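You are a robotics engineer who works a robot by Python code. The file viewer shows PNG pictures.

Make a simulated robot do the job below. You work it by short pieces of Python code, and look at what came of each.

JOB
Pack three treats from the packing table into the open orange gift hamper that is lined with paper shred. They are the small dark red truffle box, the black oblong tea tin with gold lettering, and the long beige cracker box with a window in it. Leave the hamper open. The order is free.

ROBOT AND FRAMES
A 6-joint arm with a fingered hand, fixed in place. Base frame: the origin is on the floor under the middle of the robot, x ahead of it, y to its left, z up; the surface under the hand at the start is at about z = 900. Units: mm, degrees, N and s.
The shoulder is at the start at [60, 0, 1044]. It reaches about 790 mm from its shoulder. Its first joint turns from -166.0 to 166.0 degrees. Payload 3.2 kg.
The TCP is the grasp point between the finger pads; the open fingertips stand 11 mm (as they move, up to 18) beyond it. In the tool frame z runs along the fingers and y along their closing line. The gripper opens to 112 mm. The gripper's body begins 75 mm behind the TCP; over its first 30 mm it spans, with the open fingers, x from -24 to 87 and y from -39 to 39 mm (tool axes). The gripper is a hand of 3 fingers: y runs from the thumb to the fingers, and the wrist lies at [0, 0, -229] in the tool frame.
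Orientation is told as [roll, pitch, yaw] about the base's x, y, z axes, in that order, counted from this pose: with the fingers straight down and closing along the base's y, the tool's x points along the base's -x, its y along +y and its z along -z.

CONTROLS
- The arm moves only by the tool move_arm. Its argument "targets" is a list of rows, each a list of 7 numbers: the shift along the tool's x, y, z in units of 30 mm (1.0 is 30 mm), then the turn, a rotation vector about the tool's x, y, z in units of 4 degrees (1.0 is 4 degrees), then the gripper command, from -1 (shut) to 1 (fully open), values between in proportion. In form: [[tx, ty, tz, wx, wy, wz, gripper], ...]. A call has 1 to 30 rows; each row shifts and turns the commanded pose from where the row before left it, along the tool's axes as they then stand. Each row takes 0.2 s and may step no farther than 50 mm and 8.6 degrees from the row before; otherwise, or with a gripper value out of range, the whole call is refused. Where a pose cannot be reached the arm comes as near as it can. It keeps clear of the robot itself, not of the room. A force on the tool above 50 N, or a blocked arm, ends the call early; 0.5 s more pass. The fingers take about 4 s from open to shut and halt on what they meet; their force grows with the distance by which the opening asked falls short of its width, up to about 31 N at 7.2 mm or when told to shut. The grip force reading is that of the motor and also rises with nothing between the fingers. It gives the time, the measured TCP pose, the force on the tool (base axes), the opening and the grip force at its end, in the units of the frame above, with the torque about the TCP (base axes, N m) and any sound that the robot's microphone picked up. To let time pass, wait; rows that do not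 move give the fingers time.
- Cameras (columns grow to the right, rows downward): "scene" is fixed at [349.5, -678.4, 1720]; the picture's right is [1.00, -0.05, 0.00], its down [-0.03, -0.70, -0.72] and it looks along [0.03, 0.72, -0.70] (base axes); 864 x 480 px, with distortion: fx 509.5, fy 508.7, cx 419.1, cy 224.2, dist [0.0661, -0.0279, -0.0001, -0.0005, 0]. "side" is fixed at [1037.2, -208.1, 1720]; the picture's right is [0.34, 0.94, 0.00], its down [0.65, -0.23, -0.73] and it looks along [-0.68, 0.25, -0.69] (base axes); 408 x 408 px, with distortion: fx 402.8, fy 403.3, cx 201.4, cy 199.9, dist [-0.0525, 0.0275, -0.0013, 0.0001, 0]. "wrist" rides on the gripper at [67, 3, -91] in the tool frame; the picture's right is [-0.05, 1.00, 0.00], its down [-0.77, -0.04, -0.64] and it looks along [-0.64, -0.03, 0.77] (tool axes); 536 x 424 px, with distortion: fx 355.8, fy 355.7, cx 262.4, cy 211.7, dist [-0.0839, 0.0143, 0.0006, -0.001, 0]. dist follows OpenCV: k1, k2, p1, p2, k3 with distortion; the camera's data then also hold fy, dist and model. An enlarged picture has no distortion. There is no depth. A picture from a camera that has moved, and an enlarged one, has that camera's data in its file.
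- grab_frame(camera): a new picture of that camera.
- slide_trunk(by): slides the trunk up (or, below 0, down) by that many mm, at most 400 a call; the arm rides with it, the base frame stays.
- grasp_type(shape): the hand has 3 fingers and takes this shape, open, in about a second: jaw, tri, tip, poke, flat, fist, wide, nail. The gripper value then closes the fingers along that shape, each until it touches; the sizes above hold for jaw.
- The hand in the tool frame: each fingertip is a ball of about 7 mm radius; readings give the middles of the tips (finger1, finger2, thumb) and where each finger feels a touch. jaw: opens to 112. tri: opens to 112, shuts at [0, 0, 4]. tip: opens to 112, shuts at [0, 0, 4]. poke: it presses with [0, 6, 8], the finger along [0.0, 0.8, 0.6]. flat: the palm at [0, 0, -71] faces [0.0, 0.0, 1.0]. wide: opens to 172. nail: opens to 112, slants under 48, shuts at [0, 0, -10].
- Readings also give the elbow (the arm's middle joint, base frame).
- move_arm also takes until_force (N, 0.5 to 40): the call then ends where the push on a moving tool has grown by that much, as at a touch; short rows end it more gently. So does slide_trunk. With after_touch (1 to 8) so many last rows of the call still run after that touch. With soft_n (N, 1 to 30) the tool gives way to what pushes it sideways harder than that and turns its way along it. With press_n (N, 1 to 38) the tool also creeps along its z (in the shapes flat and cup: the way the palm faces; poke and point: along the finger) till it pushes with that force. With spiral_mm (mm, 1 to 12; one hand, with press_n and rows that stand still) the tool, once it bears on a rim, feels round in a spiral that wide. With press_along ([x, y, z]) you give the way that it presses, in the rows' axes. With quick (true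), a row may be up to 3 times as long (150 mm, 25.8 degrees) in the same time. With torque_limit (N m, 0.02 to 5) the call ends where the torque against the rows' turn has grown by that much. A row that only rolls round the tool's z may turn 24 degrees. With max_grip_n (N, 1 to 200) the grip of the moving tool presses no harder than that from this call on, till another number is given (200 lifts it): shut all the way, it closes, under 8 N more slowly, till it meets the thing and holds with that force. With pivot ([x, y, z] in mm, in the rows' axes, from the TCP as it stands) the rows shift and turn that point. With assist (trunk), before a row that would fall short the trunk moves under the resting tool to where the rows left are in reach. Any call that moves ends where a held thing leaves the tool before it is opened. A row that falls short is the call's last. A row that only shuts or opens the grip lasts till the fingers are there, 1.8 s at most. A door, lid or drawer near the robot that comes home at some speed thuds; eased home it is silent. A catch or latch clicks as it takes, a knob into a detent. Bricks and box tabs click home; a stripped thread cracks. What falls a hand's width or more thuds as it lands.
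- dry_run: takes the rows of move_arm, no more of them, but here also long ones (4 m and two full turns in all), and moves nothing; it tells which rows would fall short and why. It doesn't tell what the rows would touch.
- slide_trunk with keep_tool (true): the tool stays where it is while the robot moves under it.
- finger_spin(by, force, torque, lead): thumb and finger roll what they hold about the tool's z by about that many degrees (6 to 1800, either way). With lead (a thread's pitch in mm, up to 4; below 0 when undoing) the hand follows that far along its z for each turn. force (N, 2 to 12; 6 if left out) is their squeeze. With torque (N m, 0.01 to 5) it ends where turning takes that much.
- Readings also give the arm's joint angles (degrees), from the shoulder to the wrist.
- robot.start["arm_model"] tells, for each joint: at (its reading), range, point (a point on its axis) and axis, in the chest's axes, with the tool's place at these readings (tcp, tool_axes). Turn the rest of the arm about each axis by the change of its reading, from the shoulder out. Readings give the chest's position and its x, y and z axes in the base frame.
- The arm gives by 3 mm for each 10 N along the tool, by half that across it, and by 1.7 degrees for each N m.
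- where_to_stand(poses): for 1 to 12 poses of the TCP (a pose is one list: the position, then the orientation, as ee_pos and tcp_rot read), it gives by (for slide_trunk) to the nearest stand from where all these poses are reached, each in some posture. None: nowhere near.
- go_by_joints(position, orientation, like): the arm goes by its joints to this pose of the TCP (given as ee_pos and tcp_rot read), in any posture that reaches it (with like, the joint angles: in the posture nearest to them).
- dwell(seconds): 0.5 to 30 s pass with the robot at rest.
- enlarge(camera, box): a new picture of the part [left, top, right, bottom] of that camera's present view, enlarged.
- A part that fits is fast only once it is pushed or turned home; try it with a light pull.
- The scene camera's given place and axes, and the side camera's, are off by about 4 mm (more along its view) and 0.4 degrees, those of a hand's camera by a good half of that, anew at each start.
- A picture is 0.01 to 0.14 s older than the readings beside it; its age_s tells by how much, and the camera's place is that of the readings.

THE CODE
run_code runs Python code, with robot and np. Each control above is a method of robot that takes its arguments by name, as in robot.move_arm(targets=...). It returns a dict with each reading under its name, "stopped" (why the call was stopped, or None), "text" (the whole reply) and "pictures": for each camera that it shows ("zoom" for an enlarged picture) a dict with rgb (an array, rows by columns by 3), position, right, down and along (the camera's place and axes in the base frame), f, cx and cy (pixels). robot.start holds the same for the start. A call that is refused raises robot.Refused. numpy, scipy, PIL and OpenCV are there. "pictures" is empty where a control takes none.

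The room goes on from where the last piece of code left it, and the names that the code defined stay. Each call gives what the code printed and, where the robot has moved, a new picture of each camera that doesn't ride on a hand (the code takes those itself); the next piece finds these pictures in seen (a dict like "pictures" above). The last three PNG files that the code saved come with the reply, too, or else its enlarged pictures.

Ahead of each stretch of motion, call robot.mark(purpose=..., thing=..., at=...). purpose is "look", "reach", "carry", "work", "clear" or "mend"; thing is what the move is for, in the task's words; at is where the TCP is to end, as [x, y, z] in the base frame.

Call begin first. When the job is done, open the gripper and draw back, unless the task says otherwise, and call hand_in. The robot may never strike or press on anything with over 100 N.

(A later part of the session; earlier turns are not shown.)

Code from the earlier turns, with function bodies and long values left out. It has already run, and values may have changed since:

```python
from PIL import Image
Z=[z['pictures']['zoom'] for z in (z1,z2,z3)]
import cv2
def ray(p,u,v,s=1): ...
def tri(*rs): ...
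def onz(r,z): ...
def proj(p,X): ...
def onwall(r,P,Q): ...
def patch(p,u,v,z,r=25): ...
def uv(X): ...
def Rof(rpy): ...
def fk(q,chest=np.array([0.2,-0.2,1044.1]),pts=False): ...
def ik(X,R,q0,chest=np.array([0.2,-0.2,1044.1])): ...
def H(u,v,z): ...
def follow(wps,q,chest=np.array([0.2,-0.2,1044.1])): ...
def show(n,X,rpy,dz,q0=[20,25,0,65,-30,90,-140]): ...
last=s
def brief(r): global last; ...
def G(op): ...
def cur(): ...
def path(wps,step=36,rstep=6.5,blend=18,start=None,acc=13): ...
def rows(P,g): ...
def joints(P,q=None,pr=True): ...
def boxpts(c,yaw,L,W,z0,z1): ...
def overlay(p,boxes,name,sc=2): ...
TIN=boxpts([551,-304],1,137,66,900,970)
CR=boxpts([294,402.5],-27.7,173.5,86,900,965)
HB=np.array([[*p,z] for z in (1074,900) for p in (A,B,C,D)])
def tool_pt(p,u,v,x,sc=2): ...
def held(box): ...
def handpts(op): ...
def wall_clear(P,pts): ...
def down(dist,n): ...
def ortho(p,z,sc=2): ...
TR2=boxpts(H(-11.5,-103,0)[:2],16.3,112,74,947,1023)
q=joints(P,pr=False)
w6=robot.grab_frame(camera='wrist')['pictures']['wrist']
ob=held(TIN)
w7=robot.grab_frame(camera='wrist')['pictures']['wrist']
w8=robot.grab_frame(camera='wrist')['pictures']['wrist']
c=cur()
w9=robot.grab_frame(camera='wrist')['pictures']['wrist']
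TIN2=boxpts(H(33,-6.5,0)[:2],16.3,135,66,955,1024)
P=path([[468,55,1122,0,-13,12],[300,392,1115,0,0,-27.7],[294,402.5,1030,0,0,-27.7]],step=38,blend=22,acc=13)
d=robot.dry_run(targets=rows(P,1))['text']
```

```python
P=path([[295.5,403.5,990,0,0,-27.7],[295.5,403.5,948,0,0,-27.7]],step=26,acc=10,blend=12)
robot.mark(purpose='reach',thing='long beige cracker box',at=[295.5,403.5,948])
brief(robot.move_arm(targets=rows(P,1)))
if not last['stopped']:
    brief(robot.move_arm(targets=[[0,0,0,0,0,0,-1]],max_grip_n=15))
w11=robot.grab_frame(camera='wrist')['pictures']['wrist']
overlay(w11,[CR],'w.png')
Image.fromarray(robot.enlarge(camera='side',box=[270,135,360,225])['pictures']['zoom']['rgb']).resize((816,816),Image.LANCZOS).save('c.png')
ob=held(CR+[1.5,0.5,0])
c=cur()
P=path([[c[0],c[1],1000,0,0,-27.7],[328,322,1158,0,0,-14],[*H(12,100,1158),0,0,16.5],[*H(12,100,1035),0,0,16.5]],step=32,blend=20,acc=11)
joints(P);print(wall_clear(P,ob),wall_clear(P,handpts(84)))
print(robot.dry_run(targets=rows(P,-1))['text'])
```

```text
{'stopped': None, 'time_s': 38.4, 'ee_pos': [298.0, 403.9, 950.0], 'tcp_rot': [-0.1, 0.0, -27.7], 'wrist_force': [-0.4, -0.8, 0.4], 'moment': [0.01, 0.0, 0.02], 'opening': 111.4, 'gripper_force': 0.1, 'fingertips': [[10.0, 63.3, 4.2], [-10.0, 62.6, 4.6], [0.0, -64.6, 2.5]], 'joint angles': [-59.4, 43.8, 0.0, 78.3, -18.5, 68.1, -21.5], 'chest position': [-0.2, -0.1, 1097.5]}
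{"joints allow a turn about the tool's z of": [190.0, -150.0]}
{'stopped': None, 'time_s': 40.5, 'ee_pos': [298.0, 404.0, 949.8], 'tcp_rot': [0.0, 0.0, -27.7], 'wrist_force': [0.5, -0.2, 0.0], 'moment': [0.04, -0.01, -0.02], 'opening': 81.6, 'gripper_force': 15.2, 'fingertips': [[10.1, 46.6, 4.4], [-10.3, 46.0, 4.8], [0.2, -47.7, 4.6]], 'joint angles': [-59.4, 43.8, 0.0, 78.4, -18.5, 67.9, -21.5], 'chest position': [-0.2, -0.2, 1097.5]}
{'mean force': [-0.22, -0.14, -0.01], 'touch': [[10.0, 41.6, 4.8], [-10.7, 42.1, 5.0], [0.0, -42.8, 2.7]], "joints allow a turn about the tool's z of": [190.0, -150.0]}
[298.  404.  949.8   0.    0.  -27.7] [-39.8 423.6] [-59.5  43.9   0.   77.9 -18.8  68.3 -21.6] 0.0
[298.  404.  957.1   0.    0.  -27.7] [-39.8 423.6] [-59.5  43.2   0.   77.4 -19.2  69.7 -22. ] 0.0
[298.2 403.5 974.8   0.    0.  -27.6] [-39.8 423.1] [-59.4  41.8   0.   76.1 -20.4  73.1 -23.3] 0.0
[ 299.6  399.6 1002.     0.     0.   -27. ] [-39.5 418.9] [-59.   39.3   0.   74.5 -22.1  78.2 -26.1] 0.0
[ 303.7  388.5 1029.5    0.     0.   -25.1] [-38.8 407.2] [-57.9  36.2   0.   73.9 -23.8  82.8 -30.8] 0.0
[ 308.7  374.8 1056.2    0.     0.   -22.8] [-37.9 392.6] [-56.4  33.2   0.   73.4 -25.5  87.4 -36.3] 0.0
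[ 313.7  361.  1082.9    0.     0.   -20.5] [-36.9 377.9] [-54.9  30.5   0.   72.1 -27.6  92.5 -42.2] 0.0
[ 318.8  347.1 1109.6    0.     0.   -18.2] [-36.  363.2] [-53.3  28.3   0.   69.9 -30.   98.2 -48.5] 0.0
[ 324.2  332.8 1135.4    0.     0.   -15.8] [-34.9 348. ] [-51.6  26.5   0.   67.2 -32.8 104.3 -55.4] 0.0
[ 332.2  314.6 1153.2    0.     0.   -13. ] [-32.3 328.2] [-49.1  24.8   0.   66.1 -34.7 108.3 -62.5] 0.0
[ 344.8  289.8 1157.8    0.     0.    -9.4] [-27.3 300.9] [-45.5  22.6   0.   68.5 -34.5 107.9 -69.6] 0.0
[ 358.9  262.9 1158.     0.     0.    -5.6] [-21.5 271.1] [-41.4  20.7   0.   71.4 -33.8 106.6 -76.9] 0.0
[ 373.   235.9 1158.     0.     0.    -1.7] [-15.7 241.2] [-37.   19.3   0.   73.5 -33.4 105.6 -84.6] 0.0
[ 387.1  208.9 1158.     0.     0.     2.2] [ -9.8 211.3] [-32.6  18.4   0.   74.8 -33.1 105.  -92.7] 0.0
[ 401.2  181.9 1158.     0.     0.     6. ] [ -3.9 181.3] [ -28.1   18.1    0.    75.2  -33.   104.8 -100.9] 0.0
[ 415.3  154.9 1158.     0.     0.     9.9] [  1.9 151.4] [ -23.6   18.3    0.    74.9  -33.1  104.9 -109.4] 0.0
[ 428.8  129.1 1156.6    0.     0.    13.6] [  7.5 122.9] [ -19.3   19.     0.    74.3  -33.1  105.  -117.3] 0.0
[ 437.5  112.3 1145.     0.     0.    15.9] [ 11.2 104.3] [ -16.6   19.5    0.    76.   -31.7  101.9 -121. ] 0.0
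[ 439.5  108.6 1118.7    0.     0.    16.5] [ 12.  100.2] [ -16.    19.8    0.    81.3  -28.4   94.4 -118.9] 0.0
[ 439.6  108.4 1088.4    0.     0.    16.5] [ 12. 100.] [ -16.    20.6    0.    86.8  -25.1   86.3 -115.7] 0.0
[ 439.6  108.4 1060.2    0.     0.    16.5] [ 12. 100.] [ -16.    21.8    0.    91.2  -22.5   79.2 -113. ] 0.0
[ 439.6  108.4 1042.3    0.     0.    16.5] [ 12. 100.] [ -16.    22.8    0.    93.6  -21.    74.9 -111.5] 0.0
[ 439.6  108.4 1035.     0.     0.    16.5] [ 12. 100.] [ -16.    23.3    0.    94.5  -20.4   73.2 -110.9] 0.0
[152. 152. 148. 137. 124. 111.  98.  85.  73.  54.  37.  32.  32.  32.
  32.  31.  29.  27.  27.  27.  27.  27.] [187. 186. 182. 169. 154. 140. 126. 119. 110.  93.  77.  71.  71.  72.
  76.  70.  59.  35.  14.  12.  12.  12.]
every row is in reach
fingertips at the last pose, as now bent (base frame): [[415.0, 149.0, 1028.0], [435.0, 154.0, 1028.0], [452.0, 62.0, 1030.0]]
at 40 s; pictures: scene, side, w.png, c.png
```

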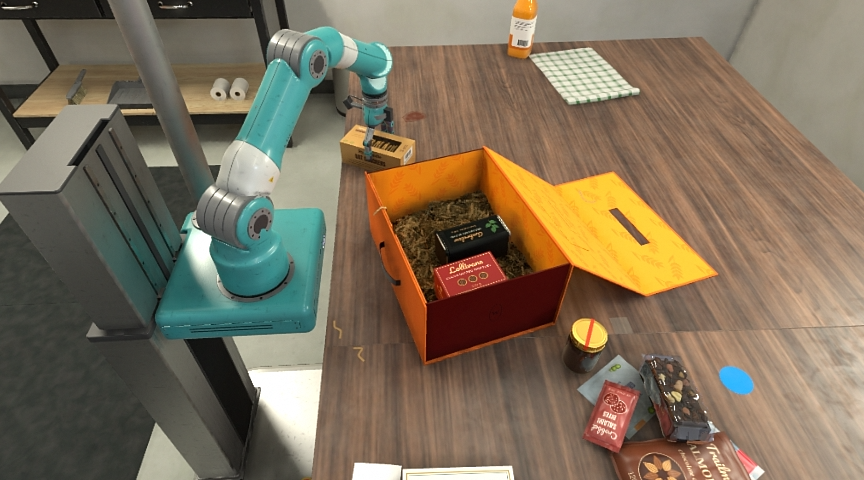

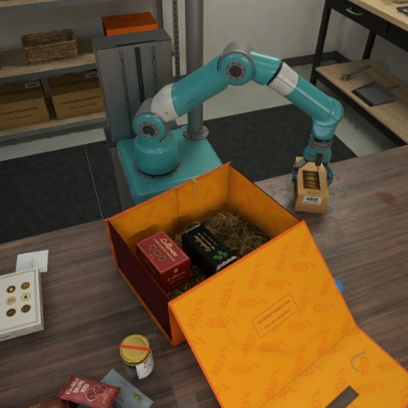

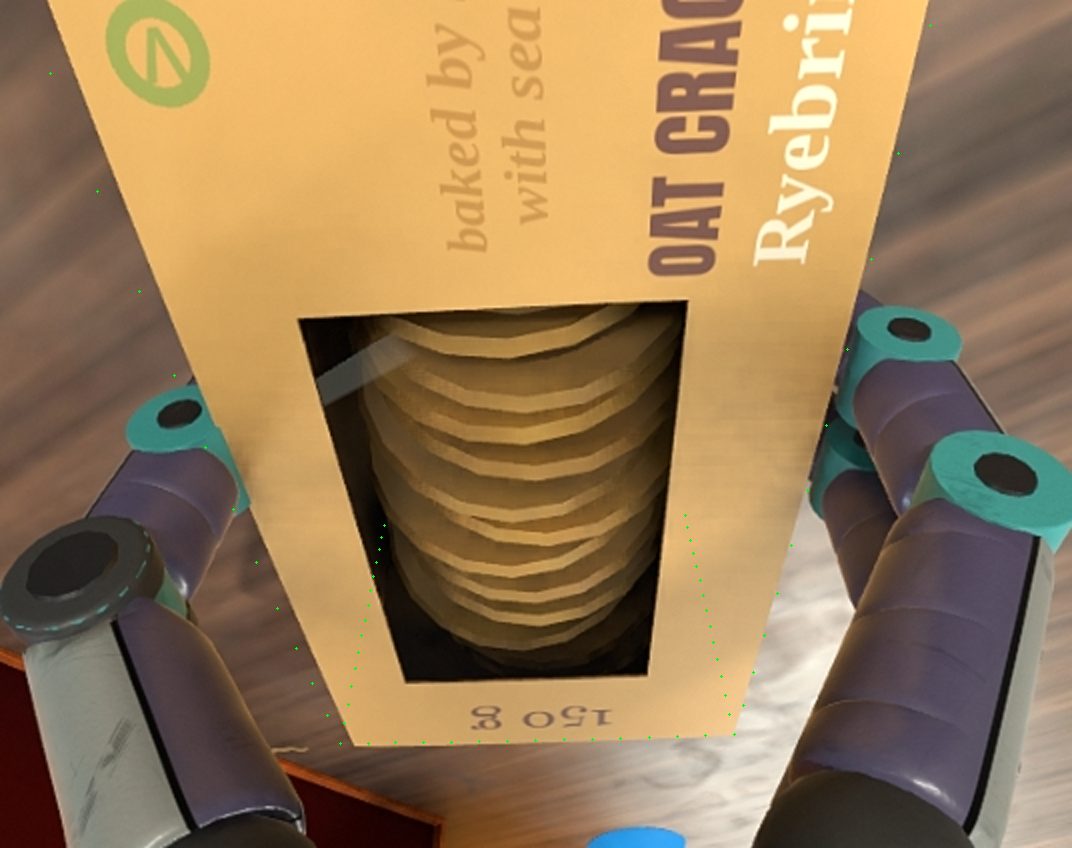

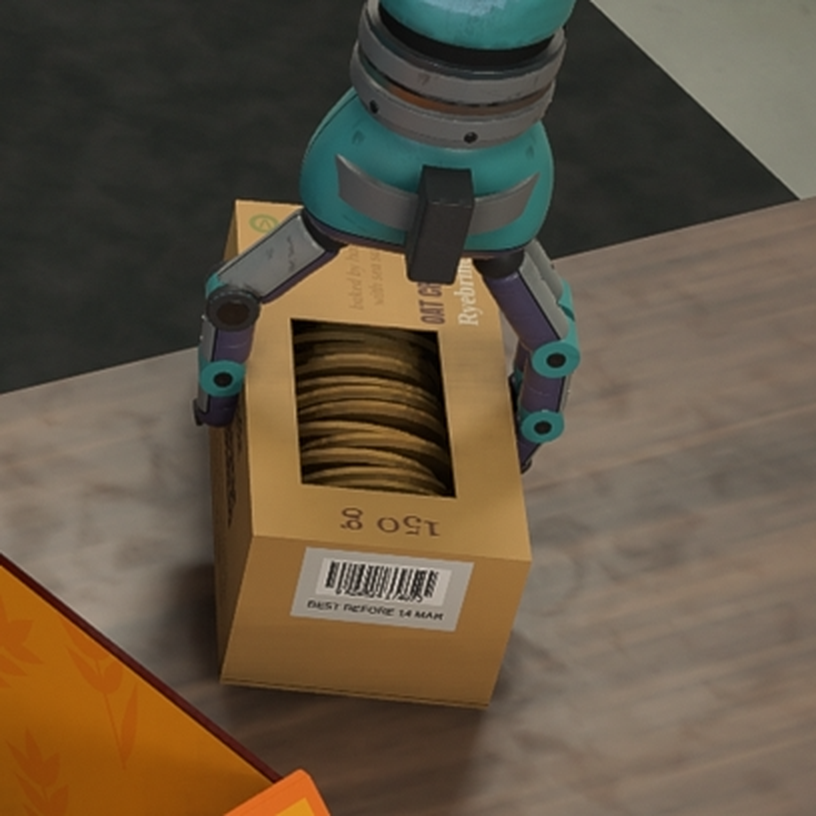

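```python
P=path([[c[0],c[1],1000,0,0,-27.7],[328,322,1158,0,0,-14],[*H(15,99,1158),0,0,16.5],[*H(15,99,1035),0,0,16.5]],step=32,blend=20,acc=11)
robot.mark(purpose='carry',thing='long beige cracker box',at=H(15,99,1005).tolist())
brief(robot.move_arm(targets=rows(P,-1)))
print(uv(cur()))
w12=robot.grab_frame(camera='wrist')['pictures']['wrist']
overlay(w12,[TIN2,HB],'a.png')
if not last['stopped'] and abs(last['opening']-81.6)<3 and abs(uv(cur())[1]-100)<6:
    brief(robot.move_arm(targets=rows(down(50,10),-1),until_force=3.0))
    print(uv(cur()))
w13=robot.grab_frame(camera='wrist')['pictures']['wrist']
overlay(w13,[TIN2,HB],'b.png')
Image.fromarray(robot.enlarge(camera='side',box=[95,145,315,365])['pictures']['zoom']['rgb']).resize((816,816),Image.LANCZOS).save('c.png')
```

```text
{'stopped': None, 'time_s': 45.2, 'ee_pos': [441.7, 108.7, 1035.0], 'tcp_rot': [0.0, 0.2, 16.2], 'wrist_force': [0.1, -0.4, -3.4], 'moment': [0.01, -0.03, 0.01], 'opening': 80.6, 'gripper_force': 15.1, 'fingertips': [[10.1, 46.6, 4.4], [-10.3, 46.0, 4.8], [0.2, -47.7, 4.6]], 'joint angles': [-15.9, 23.9, 0.0, 93.7, -20.5, 73.7, -110.8], 'chest position': [0.1, -0.1, 1097.5]}
{'touch': [[9.9, 41.9, 5.3], [-9.8, 41.0, 3.7], [-0.4, -43.0, 3.3]], "joints allow a turn about the tool's z of": [280.0, -60.0]}
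[14.1 99.7]
{'stopped': "stopped in row 8: the force on the tool changed by as much as was asked; the commanded pose now lies on the row's line, as far along as the tool got", 'time_s': 47.4, 'ee_pos': [441.9, 105.5, 1003.1], 'tcp_rot': [0.1, 0.1, 16.2], 'wrist_force': [-0.8, 0.1, 0.6], 'moment': [0.01, -0.03, 0.01], 'opening': 80.3, 'gripper_force': 15.1, 'fingertips': [[10.1, 46.6, 4.4], [-10.3, 46.0, 4.8], [0.2, -47.7, 4.6]], 'joint angles': [-15.6, 26.1, 0.0, 97.8, -17.9, 66.0, -108.7], 'chest position': [-0.2, -0.2, 1097.5]}
{'touch': [[10.7, 42.5, 4.9], [-9.5, 42.1, 4.4], [0.5, -43.2, 2.7]], "joints allow a turn about the tool's z of": [280.0, -60.0], 'stopped in row 8': "the force on the tool changed by as much as was asked; the commanded pose now lies on the row's line, as far along as the tool got"}
[13.4 96.5]
at 48 s; pictures: scene, side, a.png, b.png, c.png
```

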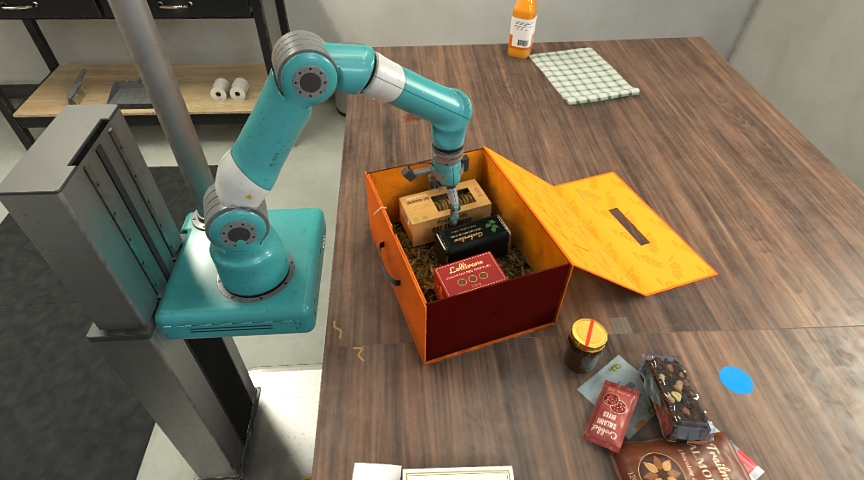

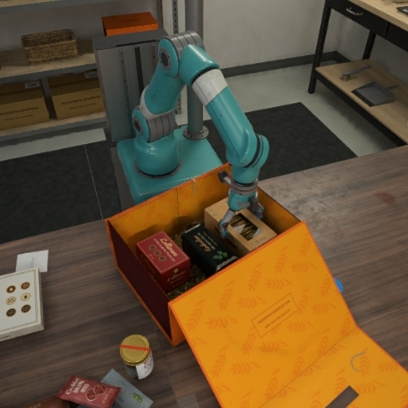

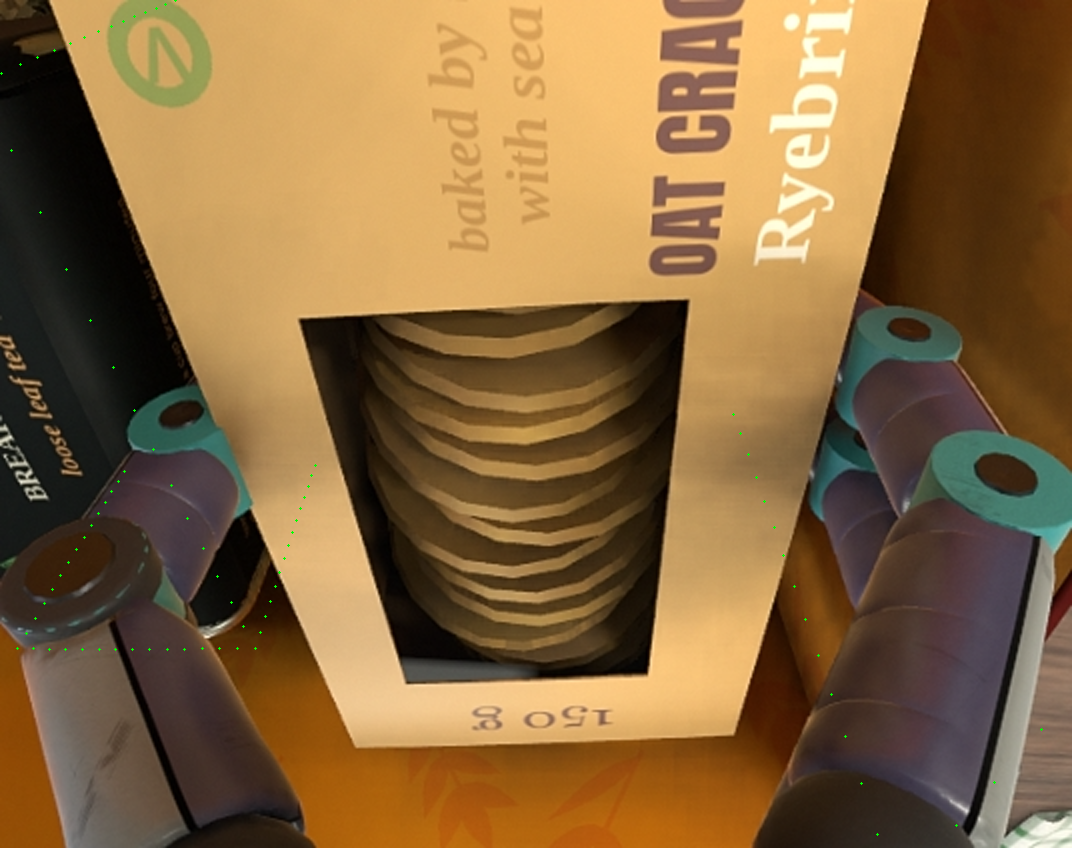

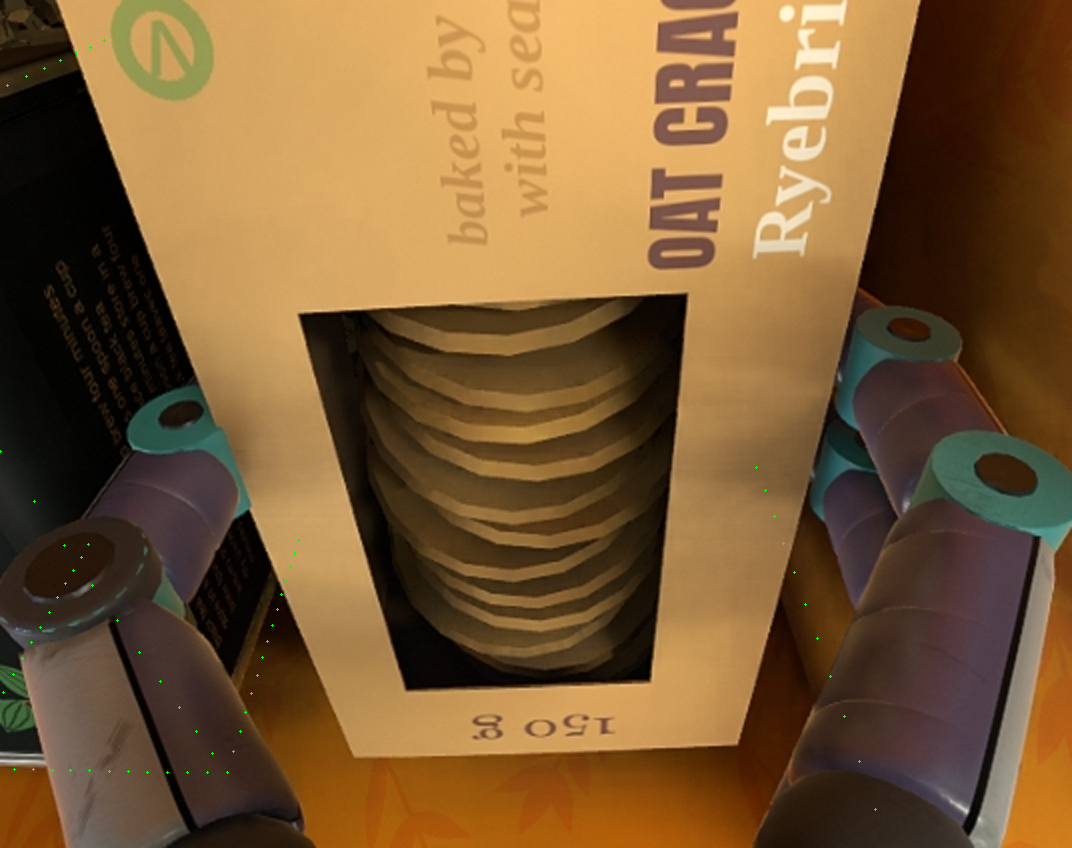

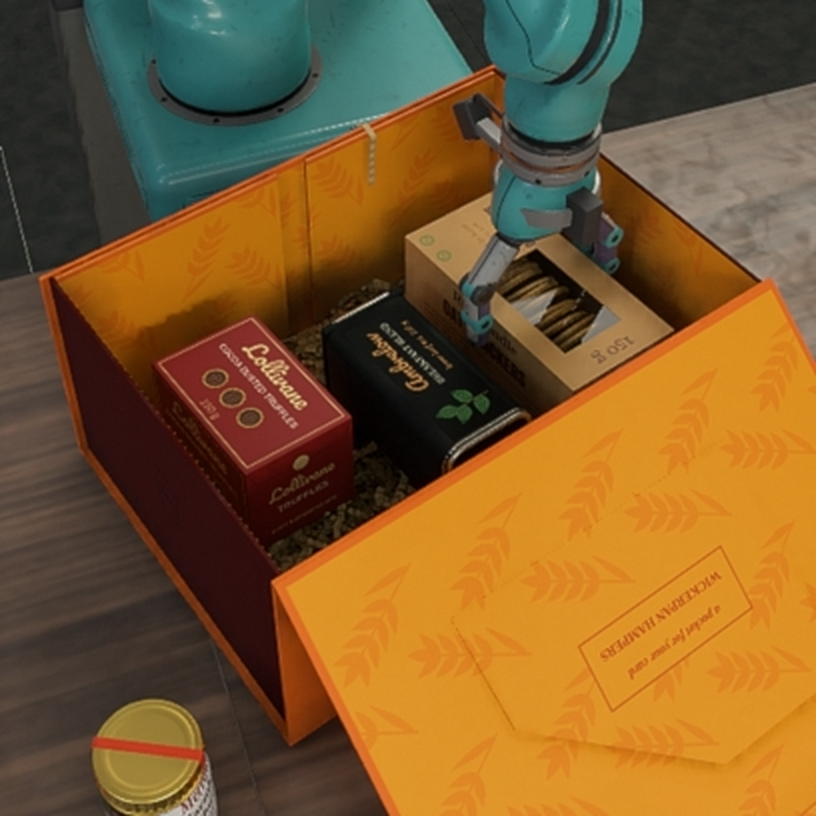

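```python
c=cur()
P=path([[c[0],c[1]+1,1135,0,0,16.2],[350,85,1225,0,0,12]],step=32,acc=10,blend=20)
g=[G(97) if p[2]<1125 else 1 for p in P[1:]]
rr=[[0,0,0,0,0,0,G(97)]]+rows(P,g)
d=robot.dry_run(targets=rr)['text'];print(d,wall_clear(P,handpts(97)))
if d.startswith('every'):
    robot.mark(purpose='clear',thing='long beige cracker box',at=[350,85,1225])
    brief(robot.move_arm(targets=rr))
w14=robot.grab_frame(camera='wrist')['pictures']['wrist']
overlay(w14,[],'a.png')
Image.fromarray(robot.enlarge(camera='scene',box=[340,130,600,370])['pictures']['zoom']['rgb']).save('b.png')
Image.fromarray(robot.enlarge(camera='side',box=[95,145,315,365])['pictures']['zoom']['rgb']).resize((816,816),Image.LANCZOS).save('c.png')
```

```text
every row is in reach
fingertips at the last pose, as now bent (base frame): [[330.0, 129.0, 1219.0], [350.0, 134.0, 1219.0], [360.0, 40.0, 1220.0]] [  9.   9.   9.   8.  10.  21.  46.  67.  87. 107. 123. 134.]
{'stopped': None, 'time_s': 53.6, 'ee_pos': [350.2, 87.3, 1224.0], 'tcp_rot': [-0.1, 0.0, 12.0], 'wrist_force': [0.4, 0.0, -0.8], 'moment': [0.01, 0.0, 0.01], 'opening': 112.1, 'gripper_force': 0.1, 'fingertips': [[9.7, 63.1, 5.0], [-10.2, 63.5, 5.3], [-0.1, -64.3, 4.1]], 'joint angles': [-16.7, 2.5, 0.0, 81.5, -39.9, 118.2, -125.2], 'chest position': [-0.1, -0.2, 1097.5]}
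{"joints allow a turn about the tool's z of": [290.0, -40.0]}
at 54 s; pictures: scene, side, a.png, b.png, c.png
```

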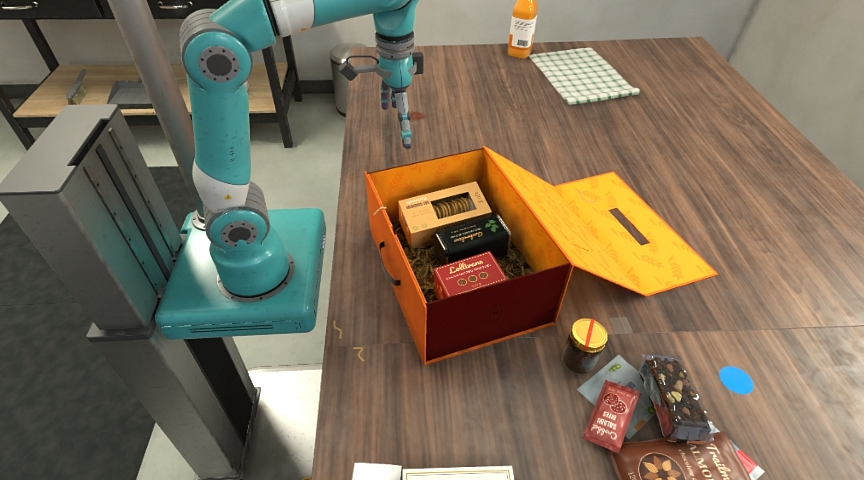

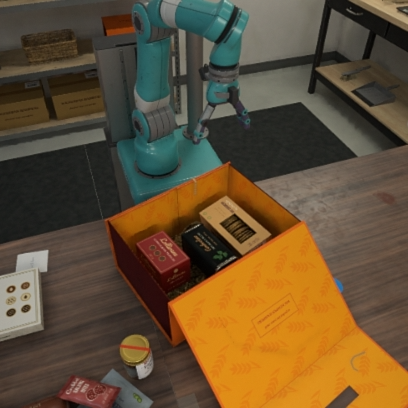

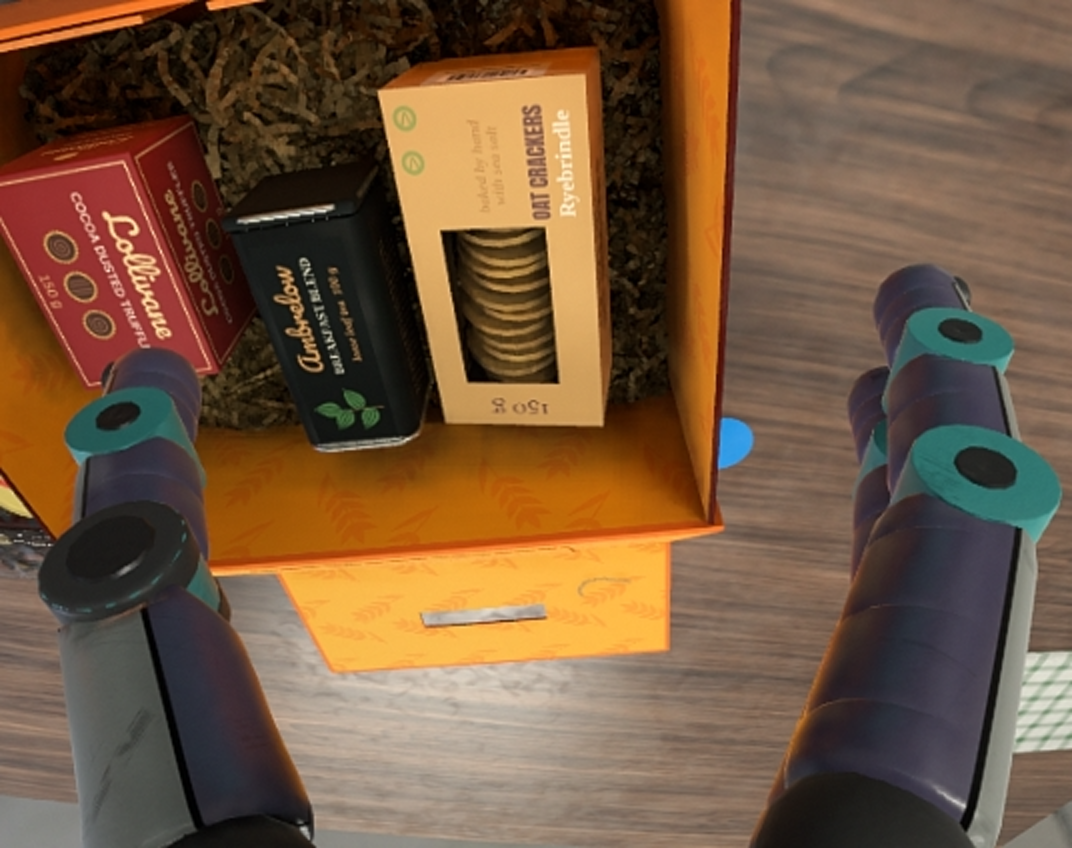

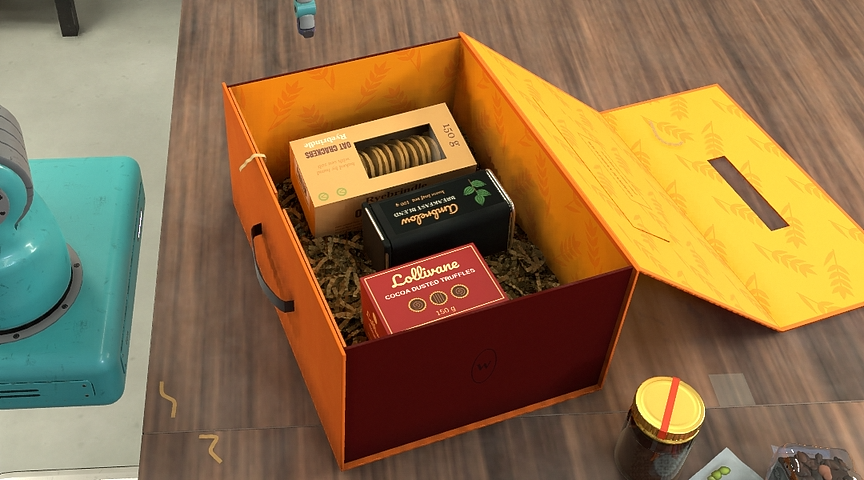

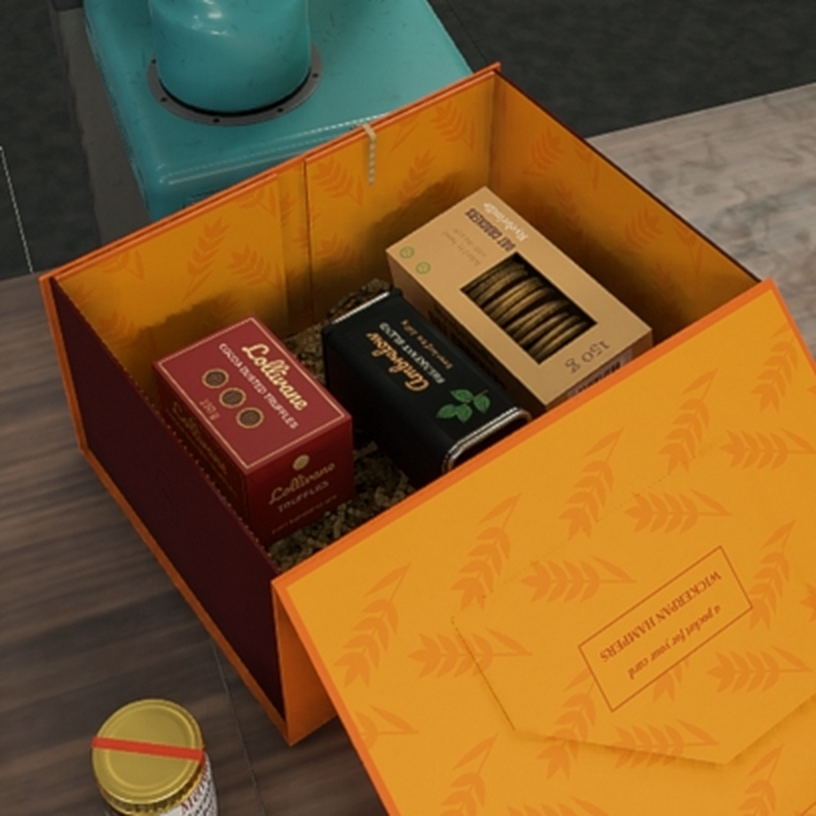

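```python
import time
pts=[tri(ray(Z[2],*a),ray(Z[5],*b,2)) for a,b in [((289,143),(486,187)),((444,102),(652,329)),((314,208),(386,251))]]
print(pts,[uv(p[0]) for p in pts])
n=np.cross(pts[1][0]-pts[0][0],pts[2][0]-pts[0][0]);print('tilt',np.degrees(np.arccos(abs(n[2])/np.linalg.norm(n))))
print([tri(ray(Z[2],*a),ray(Z[5],*b,2)) for a,b in [((361,278),(252,317)),((472,243),(352,416))]])
time.sleep(2)
w15=robot.grab_frame(camera='wrist')['pictures']['wrist']
g0,g1=[cv2.cvtColor(w['rgb'][20:230,20:320],cv2.COLOR_RGB2GRAY).astype(np.float32) for w in (w14,w15)]
print('shift px',cv2.phaseCorrelate(g0,g1))
```

```text
[(array([ 343.3,  109.6, 1018.9]), np.float64(1.6)), (array([ 509. ,  153.9, 1029.5]), np.float64(2.7)), (array([ 366.3,   27.2, 1005.5]), np.float64(1.8))] [array([-80. , 128.4]), array([ 91.5, 123.9]), array([-81.4,  43. ])]
tilt 9.640969684101327
[(array([ 405.5,  -77.4, 1018.9]), np.float64(2.3)), (array([ 509.6,  -45. , 1026.4]), np.float64(1.4))]
shift px ((0.004188893142014649, -0.0005677836094548638), 0.9958631135946439)
at 54 s; pictures: none, as the robot has not moved
```

Request:
hand_in()

```text
Handed in.
```

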